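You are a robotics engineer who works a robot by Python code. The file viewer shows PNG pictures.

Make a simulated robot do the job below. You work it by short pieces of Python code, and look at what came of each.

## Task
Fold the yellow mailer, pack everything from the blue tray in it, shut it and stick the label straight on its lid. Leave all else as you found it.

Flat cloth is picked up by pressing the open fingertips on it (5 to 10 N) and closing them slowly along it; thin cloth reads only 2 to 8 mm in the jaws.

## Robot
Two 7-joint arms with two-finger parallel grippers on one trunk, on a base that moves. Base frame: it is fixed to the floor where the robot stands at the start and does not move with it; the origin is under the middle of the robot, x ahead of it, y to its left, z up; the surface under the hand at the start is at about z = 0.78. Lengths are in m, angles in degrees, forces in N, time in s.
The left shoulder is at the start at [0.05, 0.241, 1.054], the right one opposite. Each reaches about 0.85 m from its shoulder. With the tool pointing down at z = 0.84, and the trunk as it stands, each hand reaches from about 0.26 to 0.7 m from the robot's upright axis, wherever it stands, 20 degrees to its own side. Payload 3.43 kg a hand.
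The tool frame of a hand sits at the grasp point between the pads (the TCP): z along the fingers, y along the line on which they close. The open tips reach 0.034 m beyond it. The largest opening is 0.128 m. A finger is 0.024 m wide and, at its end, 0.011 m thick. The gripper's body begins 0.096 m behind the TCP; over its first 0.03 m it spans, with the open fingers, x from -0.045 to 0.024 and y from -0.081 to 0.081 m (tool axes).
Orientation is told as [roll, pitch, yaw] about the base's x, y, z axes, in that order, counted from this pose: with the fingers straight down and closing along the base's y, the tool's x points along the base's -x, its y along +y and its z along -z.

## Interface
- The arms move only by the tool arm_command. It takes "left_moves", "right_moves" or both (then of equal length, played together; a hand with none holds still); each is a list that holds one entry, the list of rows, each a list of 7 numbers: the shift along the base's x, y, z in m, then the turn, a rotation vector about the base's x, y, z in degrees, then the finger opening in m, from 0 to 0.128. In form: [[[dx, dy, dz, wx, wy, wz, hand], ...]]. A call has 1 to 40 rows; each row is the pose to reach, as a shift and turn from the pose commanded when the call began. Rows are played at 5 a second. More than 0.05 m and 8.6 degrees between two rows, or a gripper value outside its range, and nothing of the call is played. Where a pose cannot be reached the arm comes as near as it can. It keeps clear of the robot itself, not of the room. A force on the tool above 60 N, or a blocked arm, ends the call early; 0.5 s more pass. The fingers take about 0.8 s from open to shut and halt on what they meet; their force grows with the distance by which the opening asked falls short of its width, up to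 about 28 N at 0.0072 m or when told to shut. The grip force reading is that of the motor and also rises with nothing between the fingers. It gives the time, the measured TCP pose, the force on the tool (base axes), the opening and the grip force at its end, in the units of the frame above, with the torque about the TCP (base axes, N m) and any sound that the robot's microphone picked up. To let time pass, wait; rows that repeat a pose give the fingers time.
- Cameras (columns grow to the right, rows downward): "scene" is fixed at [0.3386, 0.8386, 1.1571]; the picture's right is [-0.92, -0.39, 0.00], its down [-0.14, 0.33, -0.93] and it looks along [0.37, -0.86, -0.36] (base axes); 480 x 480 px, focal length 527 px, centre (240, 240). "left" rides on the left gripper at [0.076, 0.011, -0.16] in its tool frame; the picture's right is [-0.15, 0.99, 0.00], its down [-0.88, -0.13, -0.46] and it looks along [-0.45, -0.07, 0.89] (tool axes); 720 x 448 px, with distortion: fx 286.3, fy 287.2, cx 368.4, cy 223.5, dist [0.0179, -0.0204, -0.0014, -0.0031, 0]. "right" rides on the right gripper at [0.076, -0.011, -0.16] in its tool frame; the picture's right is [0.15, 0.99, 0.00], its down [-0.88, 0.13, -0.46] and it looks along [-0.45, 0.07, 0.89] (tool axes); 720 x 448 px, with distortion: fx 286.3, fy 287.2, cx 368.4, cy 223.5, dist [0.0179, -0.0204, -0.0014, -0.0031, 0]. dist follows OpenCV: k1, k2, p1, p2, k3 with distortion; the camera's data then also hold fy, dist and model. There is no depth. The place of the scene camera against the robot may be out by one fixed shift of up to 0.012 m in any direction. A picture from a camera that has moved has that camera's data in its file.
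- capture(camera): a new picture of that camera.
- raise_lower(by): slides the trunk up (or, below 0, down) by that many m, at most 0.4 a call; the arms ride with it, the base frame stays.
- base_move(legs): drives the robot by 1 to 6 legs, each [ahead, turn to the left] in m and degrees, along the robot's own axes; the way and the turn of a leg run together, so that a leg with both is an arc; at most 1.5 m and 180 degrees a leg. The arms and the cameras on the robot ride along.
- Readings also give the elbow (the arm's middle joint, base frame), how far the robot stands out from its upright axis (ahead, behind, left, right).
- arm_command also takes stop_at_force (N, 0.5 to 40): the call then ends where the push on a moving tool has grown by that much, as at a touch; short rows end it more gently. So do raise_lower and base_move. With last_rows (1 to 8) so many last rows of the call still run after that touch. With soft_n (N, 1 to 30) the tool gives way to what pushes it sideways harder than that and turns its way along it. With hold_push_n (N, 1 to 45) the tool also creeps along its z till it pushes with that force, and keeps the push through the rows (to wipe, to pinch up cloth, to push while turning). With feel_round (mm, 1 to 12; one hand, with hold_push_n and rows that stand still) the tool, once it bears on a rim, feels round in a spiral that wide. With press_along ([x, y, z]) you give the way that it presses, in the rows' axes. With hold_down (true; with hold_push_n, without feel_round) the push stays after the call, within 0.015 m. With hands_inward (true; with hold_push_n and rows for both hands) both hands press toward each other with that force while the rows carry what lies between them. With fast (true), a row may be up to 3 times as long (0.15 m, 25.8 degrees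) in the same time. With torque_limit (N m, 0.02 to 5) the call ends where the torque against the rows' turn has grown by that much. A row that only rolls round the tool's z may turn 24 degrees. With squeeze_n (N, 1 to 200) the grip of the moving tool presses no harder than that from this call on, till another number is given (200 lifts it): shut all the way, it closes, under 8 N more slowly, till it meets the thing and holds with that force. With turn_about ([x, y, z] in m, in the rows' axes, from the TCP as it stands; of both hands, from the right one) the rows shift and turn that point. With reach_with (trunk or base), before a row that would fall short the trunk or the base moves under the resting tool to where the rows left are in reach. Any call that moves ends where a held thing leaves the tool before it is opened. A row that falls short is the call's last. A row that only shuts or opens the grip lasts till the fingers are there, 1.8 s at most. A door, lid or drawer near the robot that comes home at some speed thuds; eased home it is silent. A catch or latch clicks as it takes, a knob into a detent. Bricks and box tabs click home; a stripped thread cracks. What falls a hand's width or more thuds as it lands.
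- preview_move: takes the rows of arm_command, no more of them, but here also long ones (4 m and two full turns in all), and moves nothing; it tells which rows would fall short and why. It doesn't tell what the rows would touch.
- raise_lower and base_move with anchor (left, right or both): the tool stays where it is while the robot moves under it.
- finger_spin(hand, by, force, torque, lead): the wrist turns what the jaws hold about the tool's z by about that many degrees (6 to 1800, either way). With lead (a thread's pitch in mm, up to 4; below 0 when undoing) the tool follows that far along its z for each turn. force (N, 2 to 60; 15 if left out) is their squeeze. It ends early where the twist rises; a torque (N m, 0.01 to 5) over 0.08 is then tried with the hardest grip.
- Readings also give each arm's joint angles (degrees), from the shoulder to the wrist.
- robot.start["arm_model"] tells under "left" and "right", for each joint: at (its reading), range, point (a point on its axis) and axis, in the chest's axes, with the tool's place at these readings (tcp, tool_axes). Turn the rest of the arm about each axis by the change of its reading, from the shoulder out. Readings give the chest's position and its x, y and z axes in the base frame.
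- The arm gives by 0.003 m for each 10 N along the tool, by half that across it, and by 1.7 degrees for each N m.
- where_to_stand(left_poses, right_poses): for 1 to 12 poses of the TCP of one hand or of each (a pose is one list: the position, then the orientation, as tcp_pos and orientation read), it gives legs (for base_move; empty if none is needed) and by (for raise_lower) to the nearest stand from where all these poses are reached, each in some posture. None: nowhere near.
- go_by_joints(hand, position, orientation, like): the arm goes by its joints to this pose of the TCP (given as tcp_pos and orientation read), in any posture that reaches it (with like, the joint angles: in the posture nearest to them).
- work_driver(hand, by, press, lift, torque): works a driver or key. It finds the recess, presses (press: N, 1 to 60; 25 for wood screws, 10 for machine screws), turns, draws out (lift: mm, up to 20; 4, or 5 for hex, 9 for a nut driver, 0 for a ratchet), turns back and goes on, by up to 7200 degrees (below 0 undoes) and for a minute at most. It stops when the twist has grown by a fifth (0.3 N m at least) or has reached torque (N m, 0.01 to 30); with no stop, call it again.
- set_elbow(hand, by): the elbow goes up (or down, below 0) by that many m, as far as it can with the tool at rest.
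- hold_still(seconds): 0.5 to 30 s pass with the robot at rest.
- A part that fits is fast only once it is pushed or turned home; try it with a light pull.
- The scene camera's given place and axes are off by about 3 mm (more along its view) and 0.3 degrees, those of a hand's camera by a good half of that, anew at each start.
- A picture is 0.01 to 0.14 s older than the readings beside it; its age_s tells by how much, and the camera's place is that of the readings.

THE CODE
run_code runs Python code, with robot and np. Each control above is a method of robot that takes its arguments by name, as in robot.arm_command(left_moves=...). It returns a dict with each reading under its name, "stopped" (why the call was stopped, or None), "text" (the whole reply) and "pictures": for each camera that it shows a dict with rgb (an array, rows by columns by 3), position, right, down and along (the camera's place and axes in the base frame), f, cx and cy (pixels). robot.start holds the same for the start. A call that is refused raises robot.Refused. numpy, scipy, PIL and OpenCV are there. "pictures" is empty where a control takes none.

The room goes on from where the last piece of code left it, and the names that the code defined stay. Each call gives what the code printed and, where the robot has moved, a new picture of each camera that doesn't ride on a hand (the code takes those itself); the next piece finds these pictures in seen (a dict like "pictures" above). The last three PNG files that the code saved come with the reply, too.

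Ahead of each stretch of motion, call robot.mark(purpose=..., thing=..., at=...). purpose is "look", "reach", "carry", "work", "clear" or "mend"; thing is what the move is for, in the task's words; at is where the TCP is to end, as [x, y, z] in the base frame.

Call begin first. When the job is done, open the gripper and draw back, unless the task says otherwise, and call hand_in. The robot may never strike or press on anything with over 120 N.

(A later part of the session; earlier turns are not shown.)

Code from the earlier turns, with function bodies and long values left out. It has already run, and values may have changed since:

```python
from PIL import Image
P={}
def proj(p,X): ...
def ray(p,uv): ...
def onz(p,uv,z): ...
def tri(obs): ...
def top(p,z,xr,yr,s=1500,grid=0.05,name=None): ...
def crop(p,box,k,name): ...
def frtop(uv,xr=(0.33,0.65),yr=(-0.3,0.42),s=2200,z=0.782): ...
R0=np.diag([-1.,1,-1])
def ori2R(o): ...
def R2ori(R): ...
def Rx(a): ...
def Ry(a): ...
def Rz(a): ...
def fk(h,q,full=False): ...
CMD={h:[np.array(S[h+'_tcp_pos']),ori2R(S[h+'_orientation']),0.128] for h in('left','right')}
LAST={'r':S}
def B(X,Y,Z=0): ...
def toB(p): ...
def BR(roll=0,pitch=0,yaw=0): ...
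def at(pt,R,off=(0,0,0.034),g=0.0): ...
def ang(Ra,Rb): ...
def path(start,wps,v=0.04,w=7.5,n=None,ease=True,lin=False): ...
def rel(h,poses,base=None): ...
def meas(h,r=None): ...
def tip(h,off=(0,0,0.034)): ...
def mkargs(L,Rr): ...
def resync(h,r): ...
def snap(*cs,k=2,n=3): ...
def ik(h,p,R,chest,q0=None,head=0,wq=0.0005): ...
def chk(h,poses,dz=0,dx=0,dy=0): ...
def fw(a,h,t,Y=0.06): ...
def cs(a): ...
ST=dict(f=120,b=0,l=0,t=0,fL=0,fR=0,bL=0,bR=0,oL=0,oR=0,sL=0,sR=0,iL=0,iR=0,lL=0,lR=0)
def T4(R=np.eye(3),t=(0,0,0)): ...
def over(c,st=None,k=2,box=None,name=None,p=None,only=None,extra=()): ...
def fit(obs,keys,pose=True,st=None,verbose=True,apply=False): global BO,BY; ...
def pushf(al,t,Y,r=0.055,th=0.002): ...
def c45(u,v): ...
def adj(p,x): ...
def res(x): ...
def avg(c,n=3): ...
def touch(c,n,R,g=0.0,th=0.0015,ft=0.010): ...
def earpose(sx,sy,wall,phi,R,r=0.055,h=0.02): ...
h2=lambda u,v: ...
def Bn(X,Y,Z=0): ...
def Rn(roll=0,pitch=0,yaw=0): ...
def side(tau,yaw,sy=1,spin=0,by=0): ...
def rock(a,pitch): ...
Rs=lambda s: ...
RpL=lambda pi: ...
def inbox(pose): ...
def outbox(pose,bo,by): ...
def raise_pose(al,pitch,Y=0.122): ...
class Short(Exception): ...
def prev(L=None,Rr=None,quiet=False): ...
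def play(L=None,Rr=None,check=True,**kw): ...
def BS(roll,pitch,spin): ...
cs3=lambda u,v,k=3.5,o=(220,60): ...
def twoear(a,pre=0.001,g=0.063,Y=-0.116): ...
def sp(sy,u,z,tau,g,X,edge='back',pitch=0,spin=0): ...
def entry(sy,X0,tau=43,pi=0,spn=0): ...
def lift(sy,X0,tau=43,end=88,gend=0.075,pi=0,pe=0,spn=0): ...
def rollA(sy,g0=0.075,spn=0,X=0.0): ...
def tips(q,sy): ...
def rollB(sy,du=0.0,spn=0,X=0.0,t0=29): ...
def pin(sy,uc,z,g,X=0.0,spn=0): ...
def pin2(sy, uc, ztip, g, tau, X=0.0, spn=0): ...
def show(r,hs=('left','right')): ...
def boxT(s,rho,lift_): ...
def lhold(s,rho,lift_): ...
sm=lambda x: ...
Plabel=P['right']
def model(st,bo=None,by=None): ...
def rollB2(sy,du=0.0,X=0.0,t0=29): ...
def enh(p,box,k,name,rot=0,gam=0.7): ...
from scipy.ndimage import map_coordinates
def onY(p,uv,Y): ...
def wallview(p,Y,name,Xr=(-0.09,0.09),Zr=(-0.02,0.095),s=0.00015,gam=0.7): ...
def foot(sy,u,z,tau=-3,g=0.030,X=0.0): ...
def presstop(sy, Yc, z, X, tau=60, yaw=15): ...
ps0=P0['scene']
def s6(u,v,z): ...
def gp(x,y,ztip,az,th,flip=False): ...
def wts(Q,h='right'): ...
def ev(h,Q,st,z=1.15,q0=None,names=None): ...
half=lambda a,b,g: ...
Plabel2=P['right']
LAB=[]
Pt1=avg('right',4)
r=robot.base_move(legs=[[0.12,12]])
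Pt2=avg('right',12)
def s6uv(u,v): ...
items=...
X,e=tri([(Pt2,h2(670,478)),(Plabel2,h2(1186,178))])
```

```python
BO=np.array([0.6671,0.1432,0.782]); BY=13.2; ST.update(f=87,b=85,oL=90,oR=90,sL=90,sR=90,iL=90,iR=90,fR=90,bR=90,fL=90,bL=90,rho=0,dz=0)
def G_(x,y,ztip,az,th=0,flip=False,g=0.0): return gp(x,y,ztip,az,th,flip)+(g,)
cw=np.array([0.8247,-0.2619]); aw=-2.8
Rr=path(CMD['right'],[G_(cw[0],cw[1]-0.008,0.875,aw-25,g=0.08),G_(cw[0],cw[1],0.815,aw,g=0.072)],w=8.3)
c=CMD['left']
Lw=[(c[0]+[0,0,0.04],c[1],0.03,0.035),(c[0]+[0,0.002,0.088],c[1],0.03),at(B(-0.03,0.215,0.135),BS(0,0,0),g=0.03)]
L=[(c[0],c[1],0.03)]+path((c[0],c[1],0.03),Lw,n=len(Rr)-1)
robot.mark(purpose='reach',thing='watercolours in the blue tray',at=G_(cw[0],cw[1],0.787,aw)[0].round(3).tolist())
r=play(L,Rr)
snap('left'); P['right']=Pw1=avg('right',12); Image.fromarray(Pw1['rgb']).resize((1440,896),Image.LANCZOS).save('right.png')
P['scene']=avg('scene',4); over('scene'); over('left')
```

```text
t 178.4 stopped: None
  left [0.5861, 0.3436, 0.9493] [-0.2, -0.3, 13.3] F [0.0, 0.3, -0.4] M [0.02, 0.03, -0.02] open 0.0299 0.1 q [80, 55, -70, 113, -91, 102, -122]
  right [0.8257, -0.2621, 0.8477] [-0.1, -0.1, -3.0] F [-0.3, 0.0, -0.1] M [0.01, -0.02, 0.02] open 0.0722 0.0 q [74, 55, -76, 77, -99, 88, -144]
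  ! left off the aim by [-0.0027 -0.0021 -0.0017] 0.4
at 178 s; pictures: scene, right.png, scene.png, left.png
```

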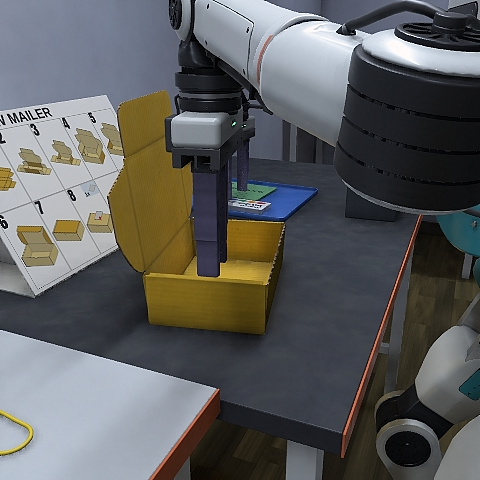

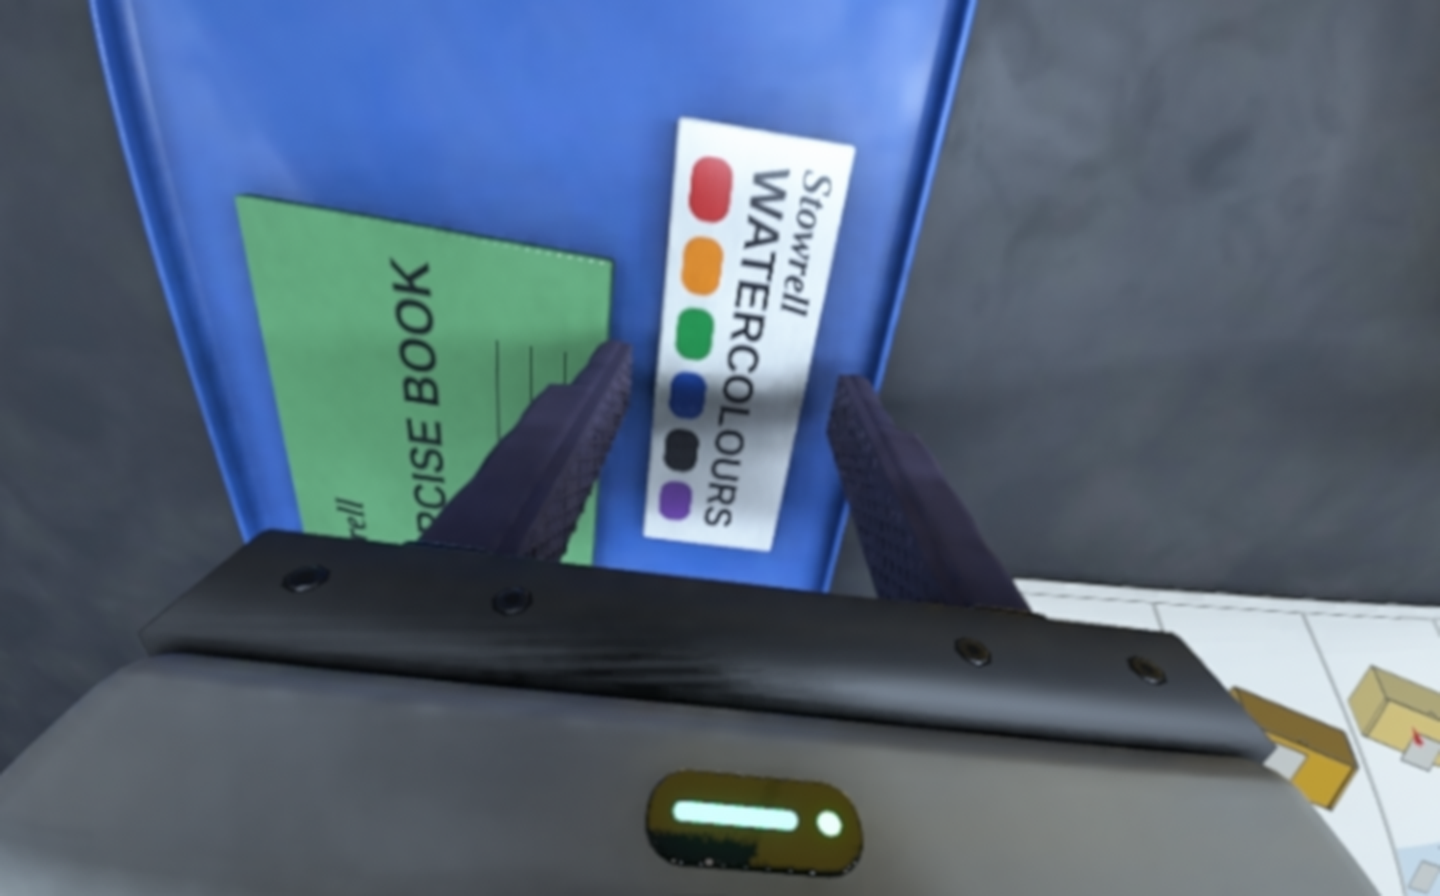

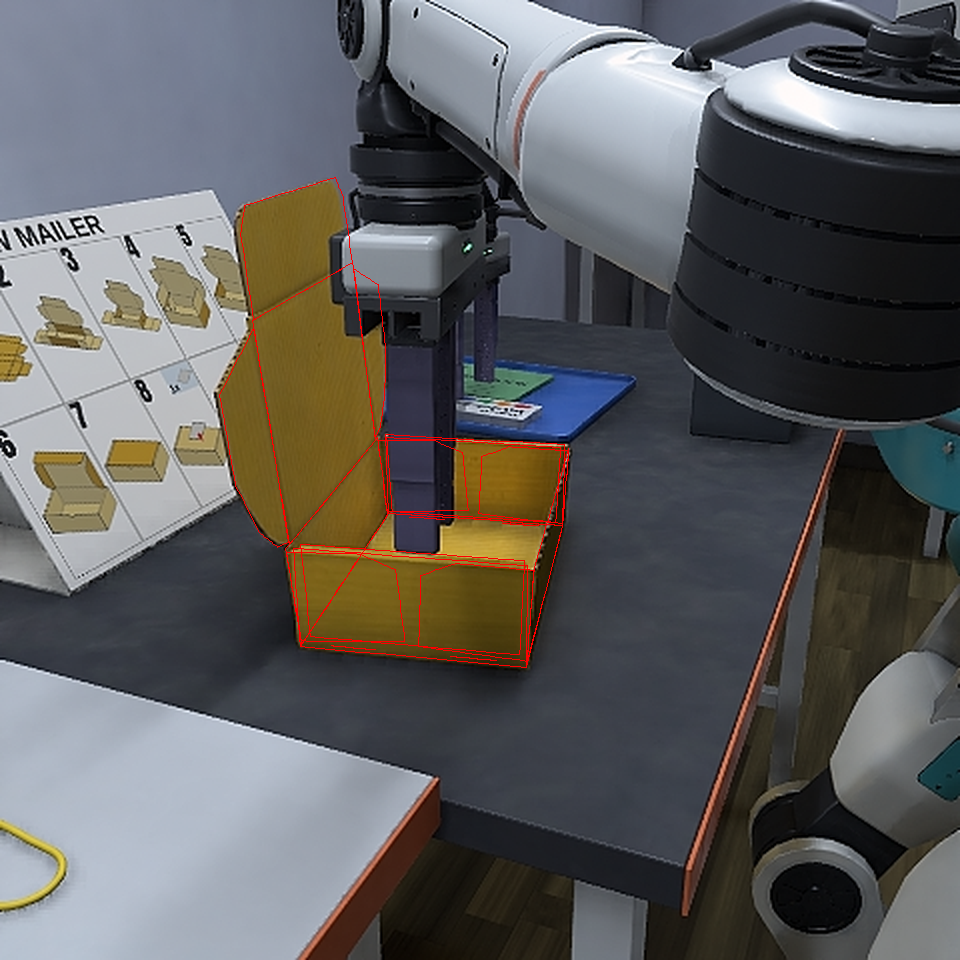

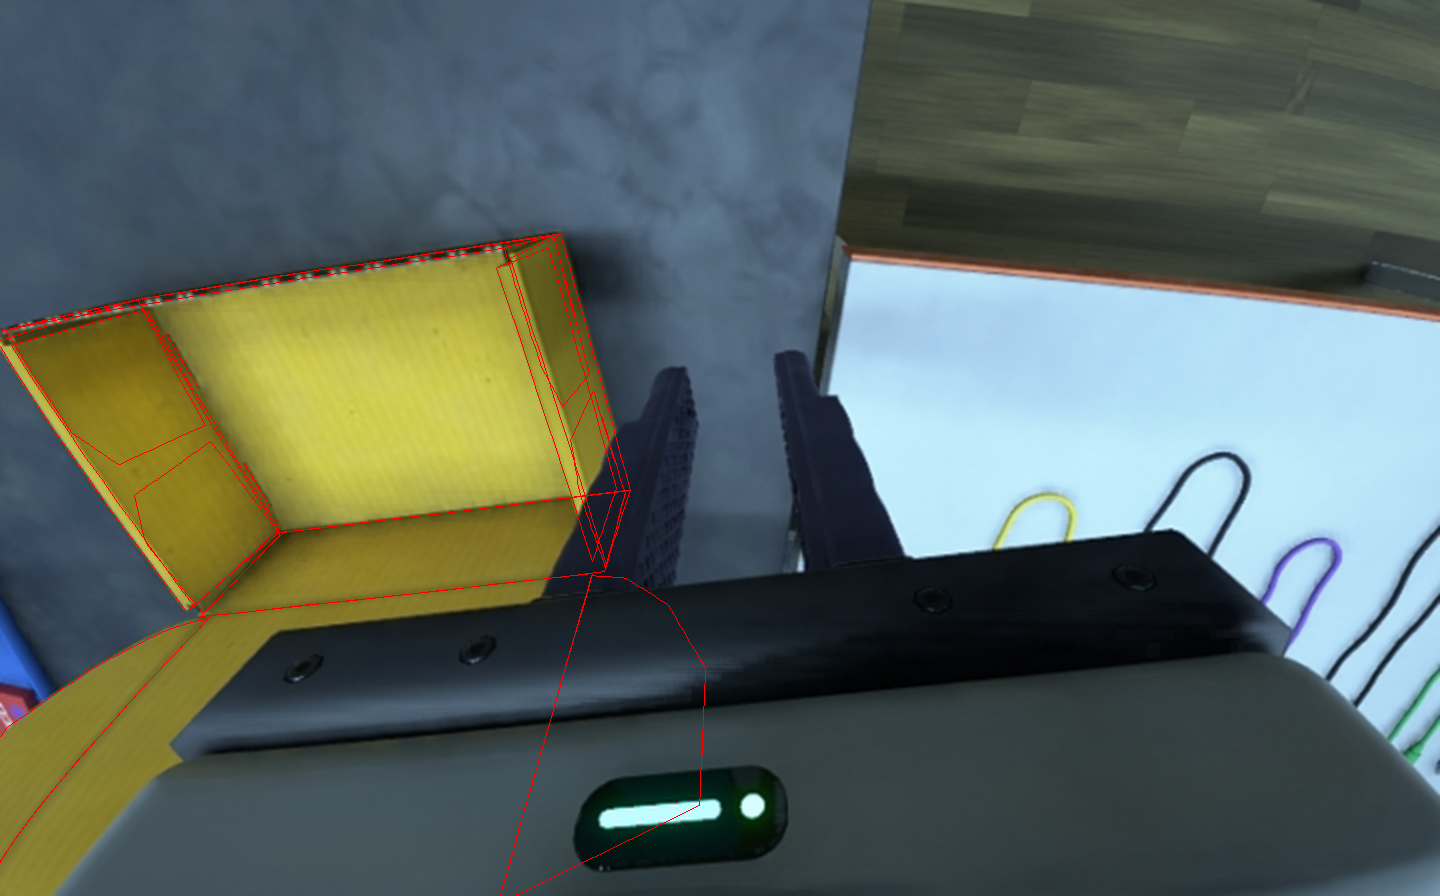

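```python
resync('left',r)
def edgepts(p,a,b,z,n=25,w=0.006,fun=None,ts=(0.1,0.9)):
    """sub-pixel points of the strongest fall of fun along the outward normal (left of a->b)"""
    a=np.array(a);b=np.array(b); t=(b-a)/np.linalg.norm(b-a); nn=np.array([-t[1],t[0]]); out=[]
    img=fun(p['rgb'].astype(float))
    for s in np.linspace(*ts,n):
        o=np.linspace(-w,w,81); W=np.c_[a+(b-a)*s+o[:,None]*nn,np.full(81,z)]; uv=proj(p,W)
        if uv.min()<1 or uv[:,0].max()>718 or uv[:,1].max()>446: continue
        v=map_coordinates(img,[uv[:,1],uv[:,0]],order=1); hi=v[:15].mean(); lo=v.min()
        if hi<120 or hi-lo<40: continue
        i=np.argmax(v<(hi+lo)/2); f=(v[i-1]-(hi+lo)/2)/(v[i-1]-v[i]); out.append(uv[i-1]+(uv[i]-uv[i-1])*f)
    return np.array(out)
gr=lambda im:im[...,1]-0.6*np.maximum(0,im[...,2]-im[...,1])
NL,FL_,FR_,NR=(0.7878,-0.3105),(0.9725,-0.3238),(0.963,-0.452),(0.7788,-0.4388)
for nm,p in(('Pw1',Pw1),('Pt2',Pt2),('Pt1',Pt1),('Pl2',Plabel2)):
    for z in(0.789,0.792):
        o=[]
        for a,b in((NL,FL_),(FR_,NR)):
            E=edgepts(p,a,b,0.791,fun=gr)
            if len(E)<4: o.append(None); continue
            Q=np.array([onz(p,e,z) for e in E]); v=(Q[:,:2]-[0.87,-0.38])@cs(90-4.1); o.append((round(float(np.median(v)),4),len(E),round(float(np.std(v)),4)))
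        print(nm,z,o,(o[0][0]-o[1][0]) if all(o) else '')
print('white',[onz(Pw1,h2(*q),0.798).round(4) for q in((679,117),(855,147),(770,551),(643,536))])
for q in[((237,197),(670,478)),((611,263),(670,294))]: print(tri([(Pw1,h2(*q[0])),(Pt2,h2(*q[1]))]))
crop(Pw1,(100,80,330,160),6,'a.png')
```

```text
Pw1 0.789 [(0.0638, 8, 0.0001), (-0.067, 21, 0.0001)] 0.1308
Pw1 0.792 [(0.0643, 8, 0.0001), (-0.0647, 21, 0.0001)] 0.129
Pt2 0.789 [(0.0646, 25, 0.0002), (-0.0666, 22, 0.0003)] 0.1312
Pt2 0.792 [(0.0652, 25, 0.0002), (-0.0648, 22, 0.0003)] 0.13
Pt1 0.789 [None, (-0.0635, 25, 0.0002)] 
Pt1 0.792 [None, (-0.063, 25, 0.0002)] 
Pl2 0.789 [None, (-0.0646, 22, 0.0002)] 
Pl2 0.792 [None, (-0.0642, 22, 0.0002)] 
white [array([ 0.7434, -0.2878,  0.798 ]), array([ 0.7461, -0.2312,  0.798 ]), array([ 0.9077, -0.2389,  0.798 ]), array([ 0.9049, -0.2959,  0.798 ])]
(array([ 0.78064936, -0.435062  ,  0.79574585]), [array([-1.4, -0.7]), array([ 0.3, -0.4])])
(array([ 0.7900691 , -0.30934599,  0.79540379]), [array([ 0.7, -0. ]), array([0.1, 0.4])])
at 178 s; pictures: a.png
```

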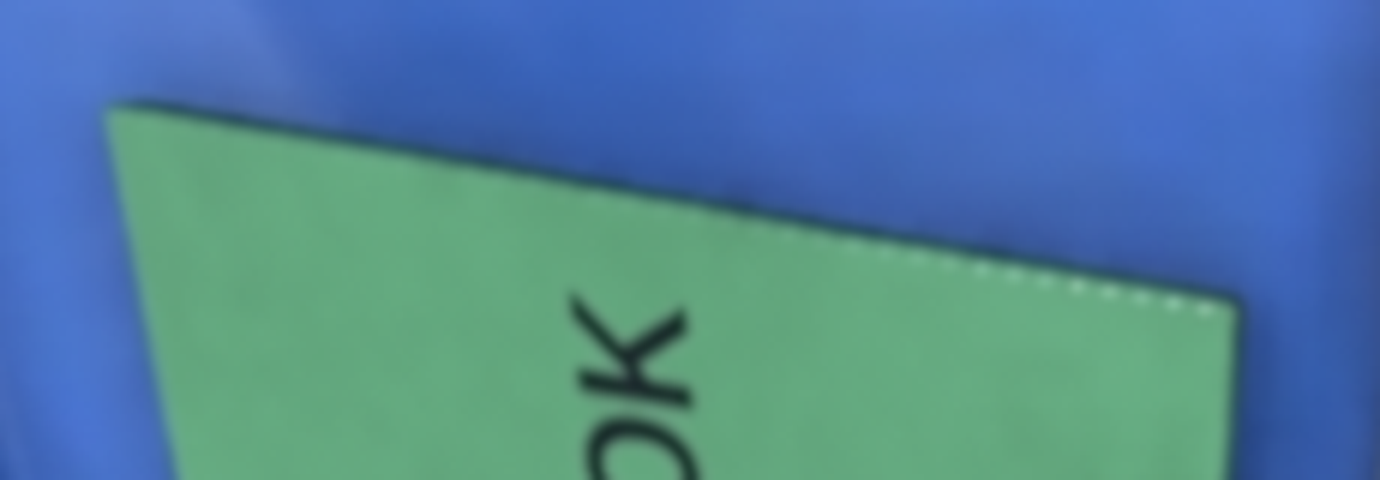

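```python
g1=G_(0.8247,-0.2624,0.7882,aw,g=0.072)
Rr=path(CMD['right'],[g1],v=0.015)+[(g1[0],g1[1],0.0)]
r=play(None,Rr,squeeze_n=16); gw=r['right_opening']; zw=tip('right')[2]; print(gw,zw)
Pw2=avg('right',8)
def inb(X,Y,z,lean=0,th=0,yaw=0,g=0.0):
    R=Rz(BY+yaw)@Ry(-lean)@Rz(90)@Ry(-th)@Rz(180)@R0
    return at(B(X,Y,z),R,g=g)
assert 0.05<gw<0.062
W=[G_(0.8235,-0.2610,0.815,aw)+(0.025,),inb(0.030,-0.36,0.095,yaw=52),inb(0.004,-0.22,0.112,yaw=12),inb(0.010,-0.06,0.108,lean=2),inb(0.022,-0.003,0.085,lean=3.5),inb(0.030,0,0.045,lean=3.5)+(0.03,)]
Rr=path(CMD['right'],W,w=8)
robot.mark(purpose='carry',thing='watercolours into the yellow mailer',at=inb(0.034,0,0.007,3.5)[0].round(3).tolist())
r=play(None,Rr)
snap('right','left'); over('right')
```

```text
t 180.7 stopped: None
  right [0.8248, -0.2636, 0.8215] [-0.1, -0.1, -3.0] F [0.2, 0.4, -0.4] M [0.02, -0.01, -0.02] open 0.0572 16.5 q [71, 54, -77, 76, -100, 84, -144]
0.0572 0.7875001035698176
t 184.5 stopped: None
  right [0.6946, 0.1485, 0.8604] [3.1, 0.1, -76.7] F [0.2, 0.6, -0.5] M [0.02, -0.01, 0.02] open 0.0573 15.9 q [78, 4, -83, 76, -106, 92, -20]
at 184 s; pictures: scene, left.png, right.png
```

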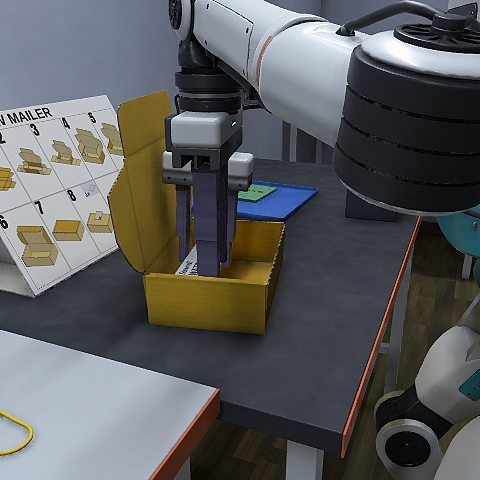

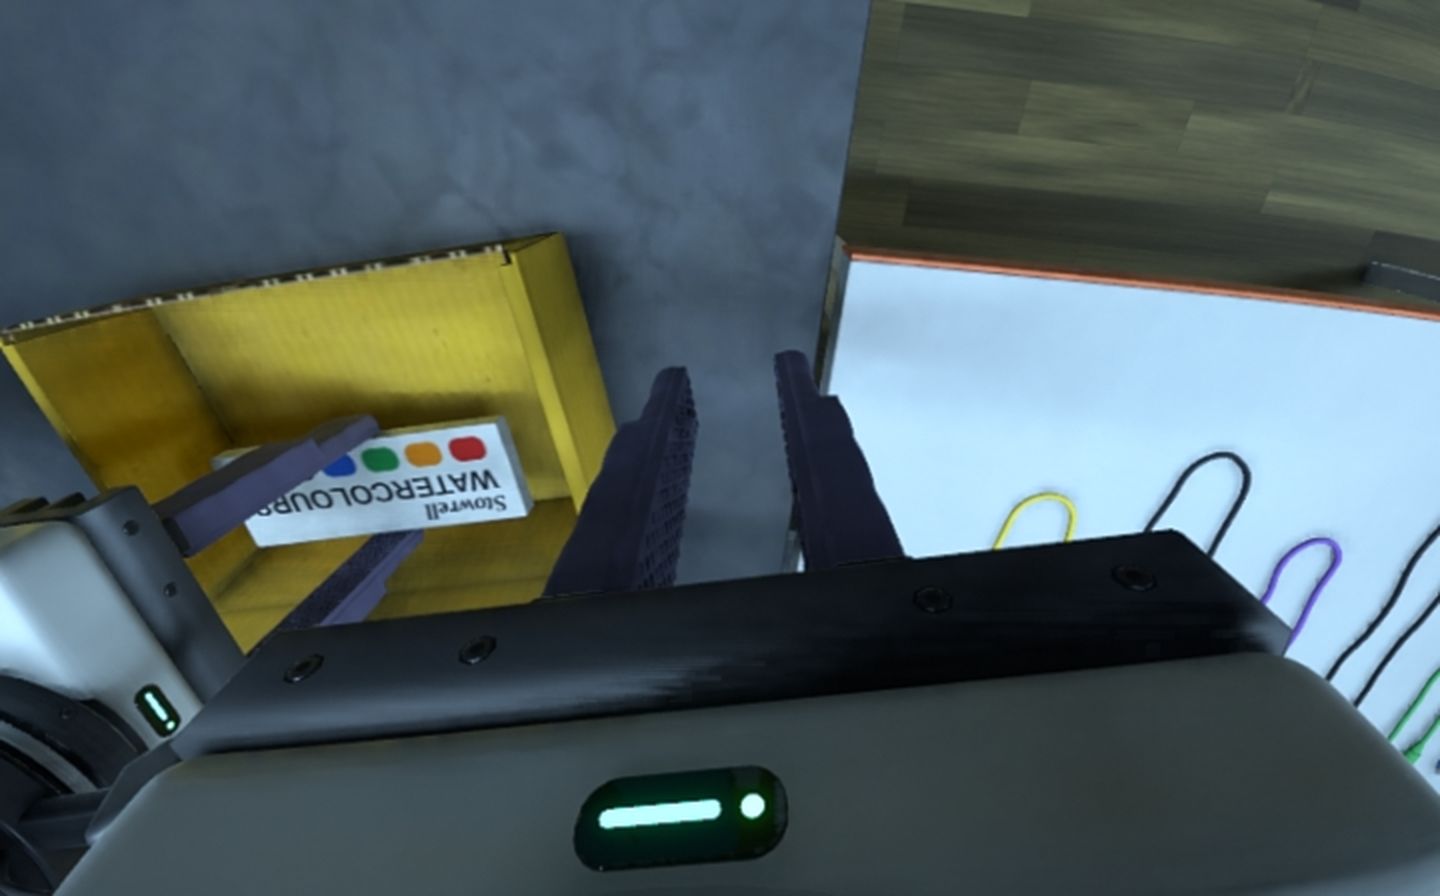

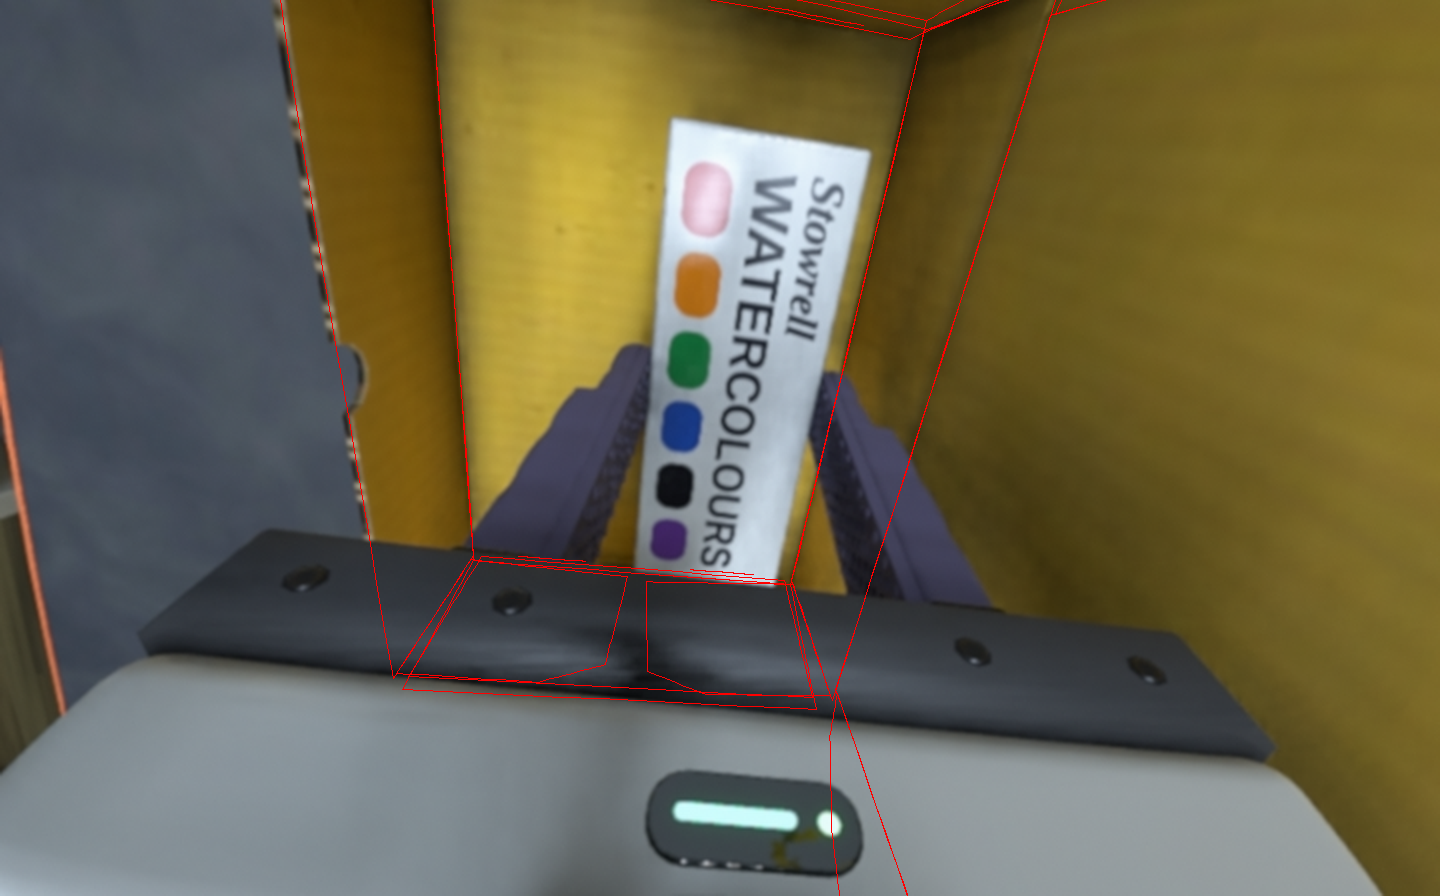

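```python
Rr=path(CMD['right'],[inb(0.033,0,0.0072,3.5)],v=0.016)
r=play(None,Rr)
robot.mark(purpose='reach',thing='colouring pencils in the blue tray',at=G_(1.040,-0.2622,0.7915,-5,30,True)[0].round(3).tolist())
c=CMD['right']; s0=(c[0],c[1],0.066)
W=[inb(0.030,0,0.05,3.5,g=0.066)+(0.03,),inb(0.018,-0.015,0.10,2,g=0.066),inb(0.0,-0.20,0.125,th=5,yaw=-25,g=0.066),G_(0.86,-0.27,0.885,12,18,True,0.064),G_(1.01,-0.2605,0.835,-5,29,True,0.064),G_(1.028,-0.2612,0.813,-5,30,True,0.064)+(0.025,)]
Rr=[s0]+path(s0,W,w=8.3)
r=play(None,Rr)
P['right']=Pr1=avg('right',10); Image.fromarray(Pr1['rgb']).resize((1440,896),Image.LANCZOS).save('right.png'); snap('left')
top(Pr1,0.797,(0.92,1.2),(-0.50,-0.18),2600,name='a.png')
```

```text
t 185.6 stopped: None
  right [0.6966, 0.1477, 0.822] [3.1, 0.1, -76.8] F [0.1, -0.8, 1.6] M [-0.11, -0.02, 0.05] open 0.0573 16.6 q [74, 4, -85, 74, -109, 88, -21]
t 191.1 stopped: None
  right [1.0089, -0.2587, 0.8402] [-0.2, 30.0, 175.1] F [-0.3, -0.5, 0.2] M [0.01, 0.0, 0.02] open 0.0645 0.0 q [70, 38, -67, 48, -123, 60, 29]
  ! right off the aim by [-0.0022  0.001  -0.0022] 0.3
at 191 s; pictures: scene, right.png, left.png, a.png
```

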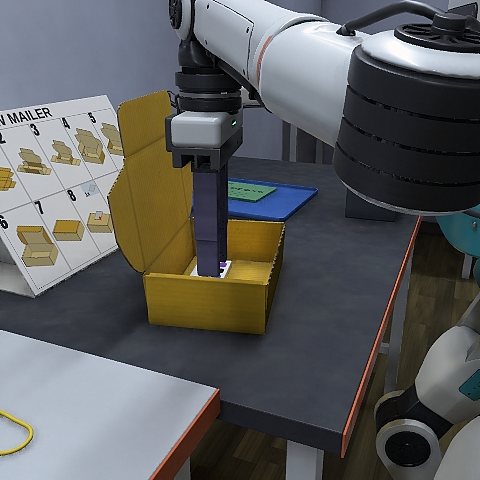

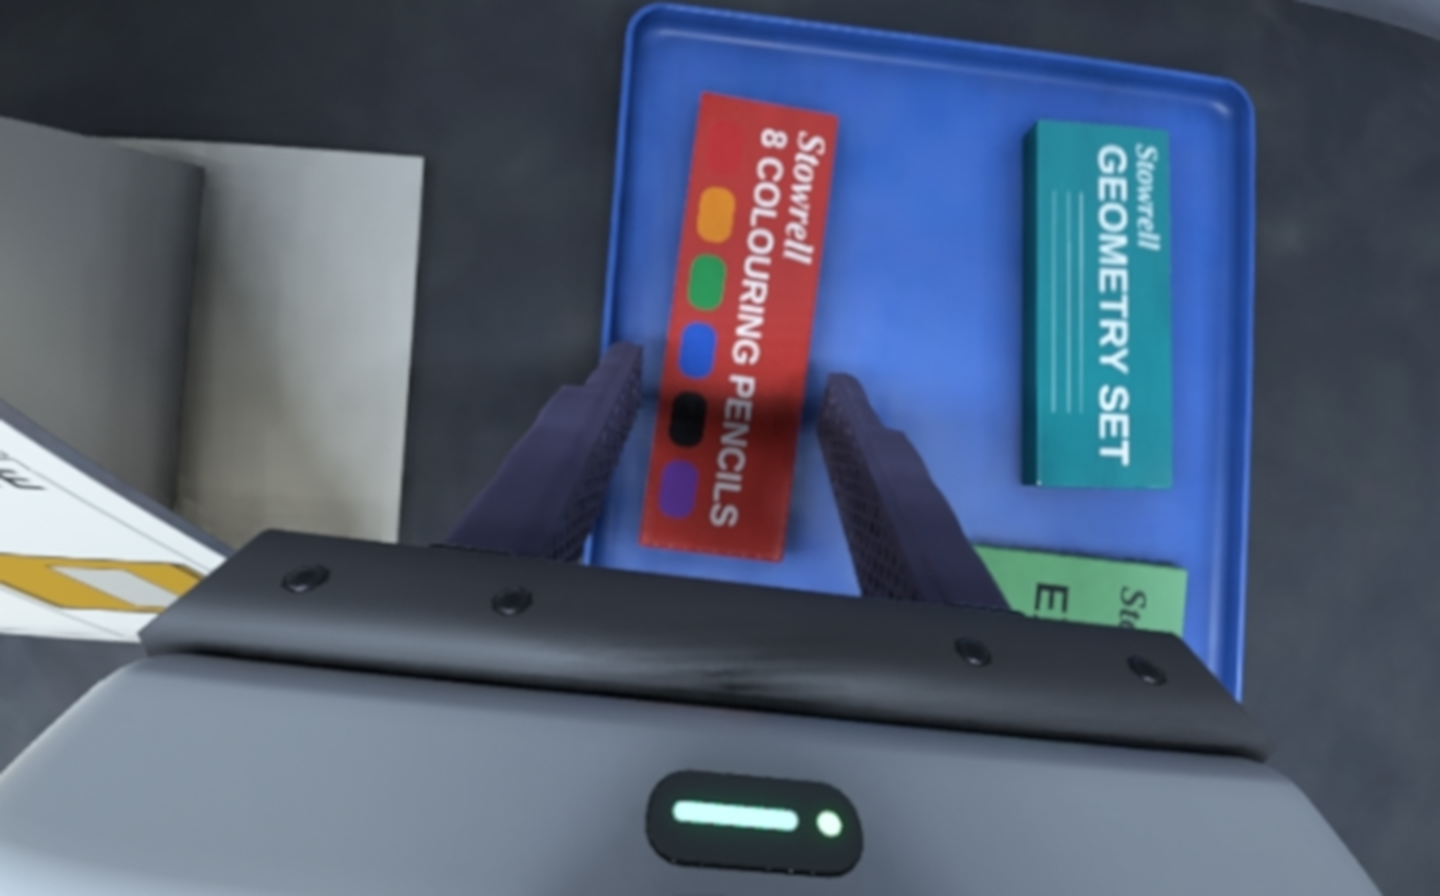

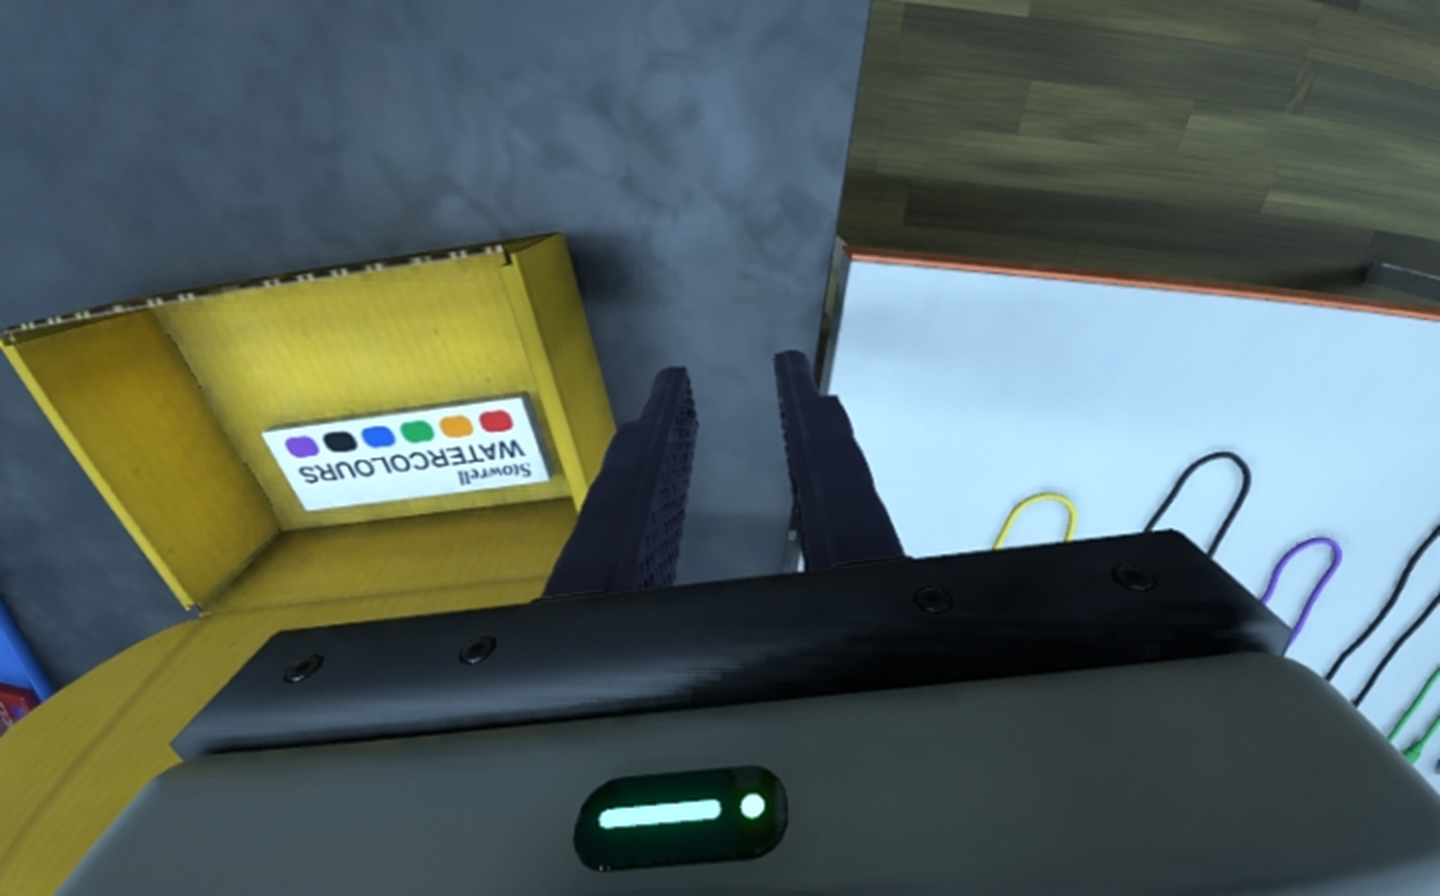

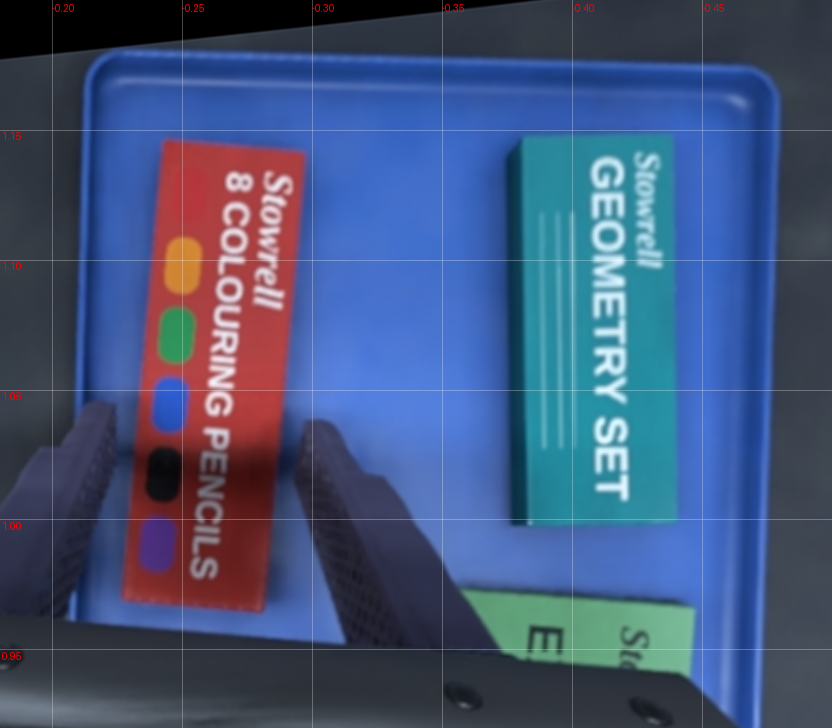

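```python
Rr=path(CMD['right'],[G_(1.041,-0.2616,0.7885,-5,30,True,0.064)],v=0.005,ease=False)
r=play(None,Rr,stop_at_force=3.0); print('tip',tip('right').round(4),'corner',tip('right',(-0.012,0,0.034)).round(4),CMD['right'][0])
```

```text
t 193.0 stopped: stopped in row 6 (right hand): the force on the tool changed by as much as was asked; the commanded pose now lies on the row's line, as far along as the tool got
  right [1.0206, -0.2602, 0.8203] [-0.1, 30.0, 175.2] F [-0.6, -1.0, -0.3] M [-0.02, 0.02, 0.04] open 0.0644 0.0 q [70, 33, -66, 39, -122, 56, 24]
  > stopped in row 6 (right hand): the force on the tool changed by as much as was asked; the commanded pose now lies on the row's line, as far along as the tool got
tip [ 1.0375 -0.2616  0.7909] corner [ 1.0272 -0.2607  0.7849] [ 1.0206 -0.2602  0.8203]
at 193 s; pictures: scene
```

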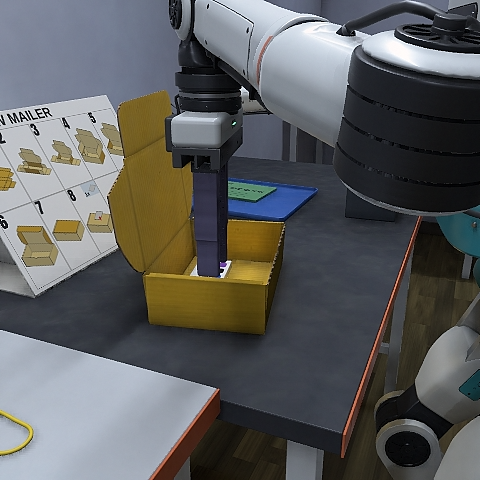

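```python
wc=[toB(onz(P['left'],h2(*q),0.795)).round(4) for q in((262,431),(524,394),(549,481),(305,510))]; print(wc)
c=CMD['right']; r=play(None,[(c[0],c[1],0.0)],squeeze_n=20); gr_=r['right_opening']; assert 0.045<gr_<0.06
Xr=max(-0.037,(wc[0][0]+wc[1][0])/2-0.0135-0.027); print(Xr)
W=[G_(1.030,-0.2612,0.815,-5,30,True)+(0.02,),G_(0.93,-0.255,0.865,10,30,True),inb(0.0,-0.30,0.105,th=30,yaw=-42),inb(-0.03,-0.15,0.112,th=30,yaw=-8),inb(Xr,-0.03,0.102,th=30),inb(Xr,-0.018,0.075,th=30),inb(Xr,-0.018,0.04,th=30)+(0.03,)]
Rr=path(CMD['right'],W,w=8)
robot.mark(purpose='carry',thing='colouring pencils into the yellow mailer',at=inb(Xr,-0.018,0.009,th=30)[0].round(3).tolist())
r=play(None,Rr)
snap('right','left'); over('right')
```

```text
[array([ 0.0017, -0.0831,  0.013 ]), array([0.0004, 0.0816, 0.013 ]), array([0.06  , 0.0787, 0.013 ]), array([ 0.0591, -0.0849,  0.013 ])]
t 193.9 stopped: None
  right [1.0205, -0.2602, 0.8204] [-0.1, 30.0, 175.2] F [1.2, 0.4, -0.7] M [0.03, -0.01, 0.02] open 0.0546 18.7 q [70, 33, -66, 39, -122, 56, 24]
  > left_mean force: [-0.09, -0.09, 0.14]
  > right_mean force: [0.1, 0.05, 0.2]
-0.037
t 198.5 stopped: None
  right [0.6418, 0.0997, 0.8511] [-0.1, 30.1, -77.0] F [0.6, 0.0, -0.1] M [0.01, -0.02, 0.01] open 0.0544 18.4 q [63, 32, -74, 105, -100, 69, -24]
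at 199 s; pictures: scene, left.png, right.png
```

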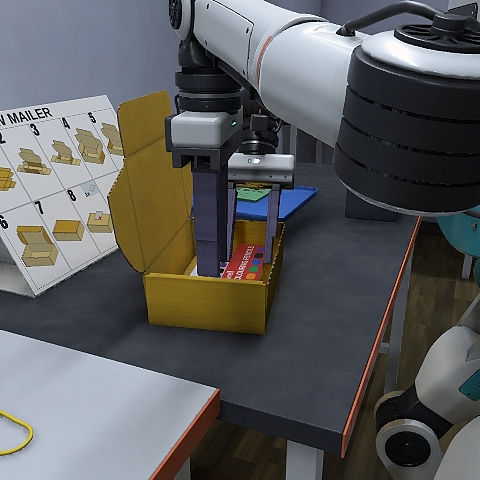

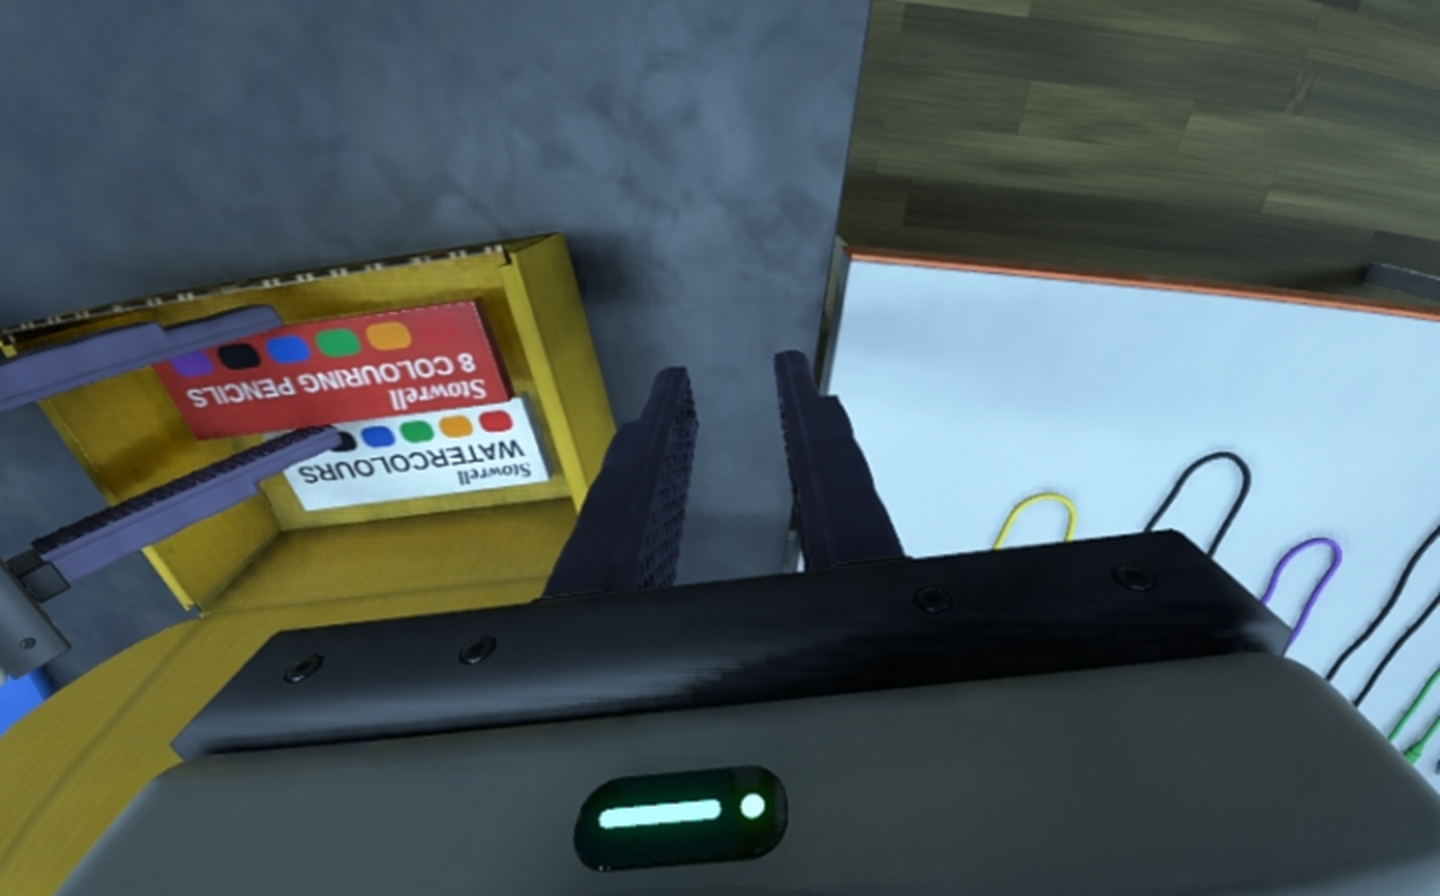

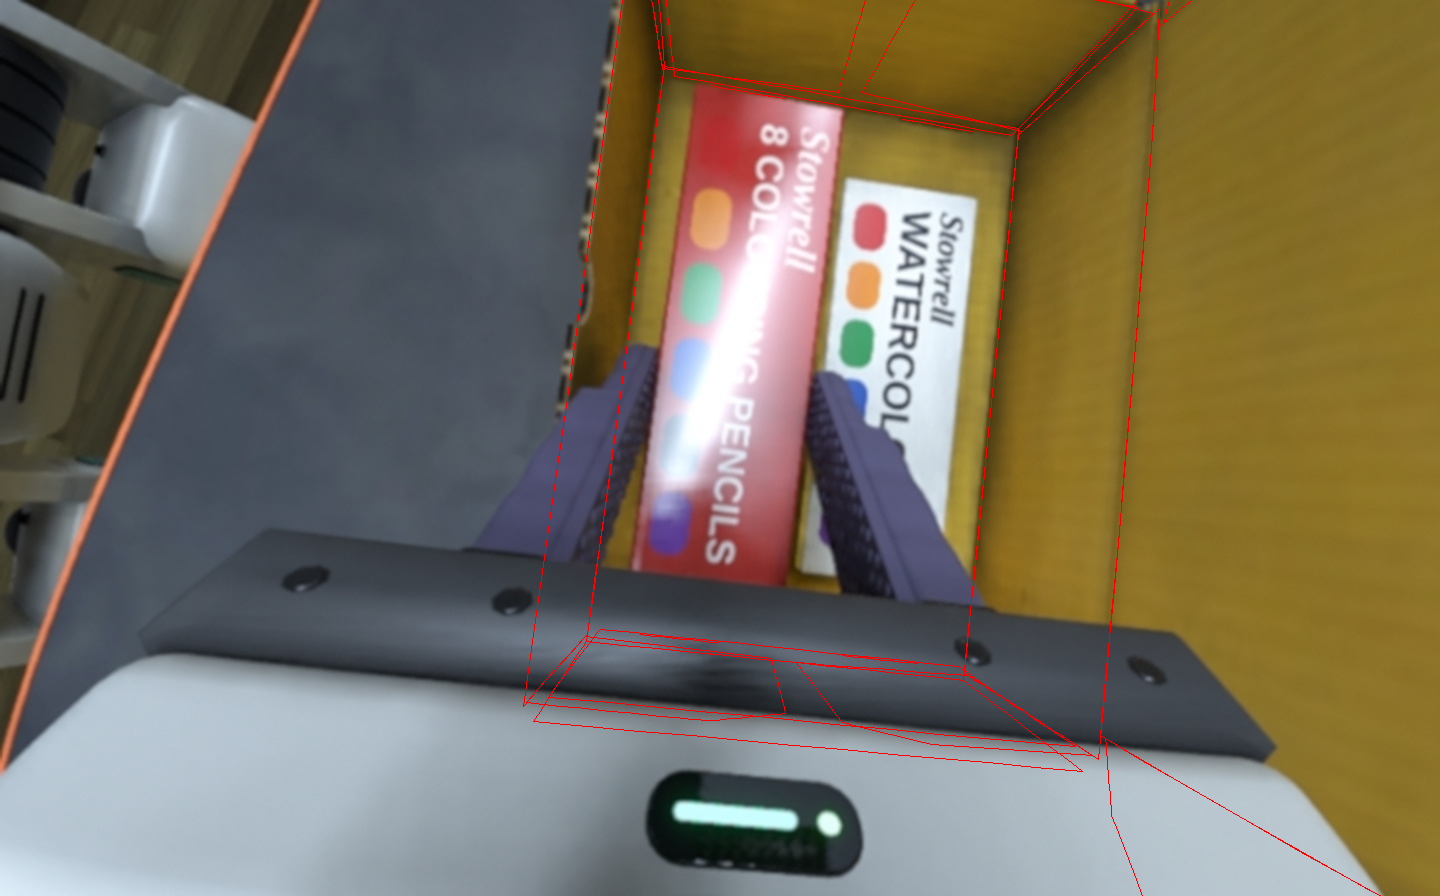

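```python
print([toB(onz(P['right'],h2(*q),0.795)).round(4) for q in((846,179),(803,572),(977,199))], toB(tip('right')).round(4))
print([toB(onz(P['right'],h2(*q),0.782+0.0755)).round(4) for q in((612,30),(563,400))])
print([toB(onz(P['right'],h2(*q),0.782+0.045)).round(4) for q in((695,84),(843,108))])
Rr=path(CMD['right'],[inb(-0.0378,-0.018,0.0085,th=30)],v=0.012)
r=play(None,Rr); print(toB(tip('right')).round(4)); snap('right')
```

```text
[array([0.0017, 0.0808, 0.013 ]), array([ 0.0028, -0.0843,  0.013 ]), array([0.0593, 0.0814, 0.013 ])] [-0.0346 -0.0195  0.0397]
[array([-0.0873,  0.0792,  0.0755]), array([-0.0866, -0.0337,  0.0755])]
[array([-0.0632,  0.0881,  0.045 ]), array([-0.0089,  0.0888,  0.045 ])]
t 199.8 stopped: None
  right [0.6396, 0.1004, 0.821] [0.0, 30.1, -77.0] F [0.4, 0.1, -1.0] M [-0.03, -0.01, 0.04] open 0.0544 18.2 q [60, 32, -76, 103, -102, 66, -26]
[-0.0365 -0.0183  0.0096]
at 200 s; pictures: scene, right.png
```

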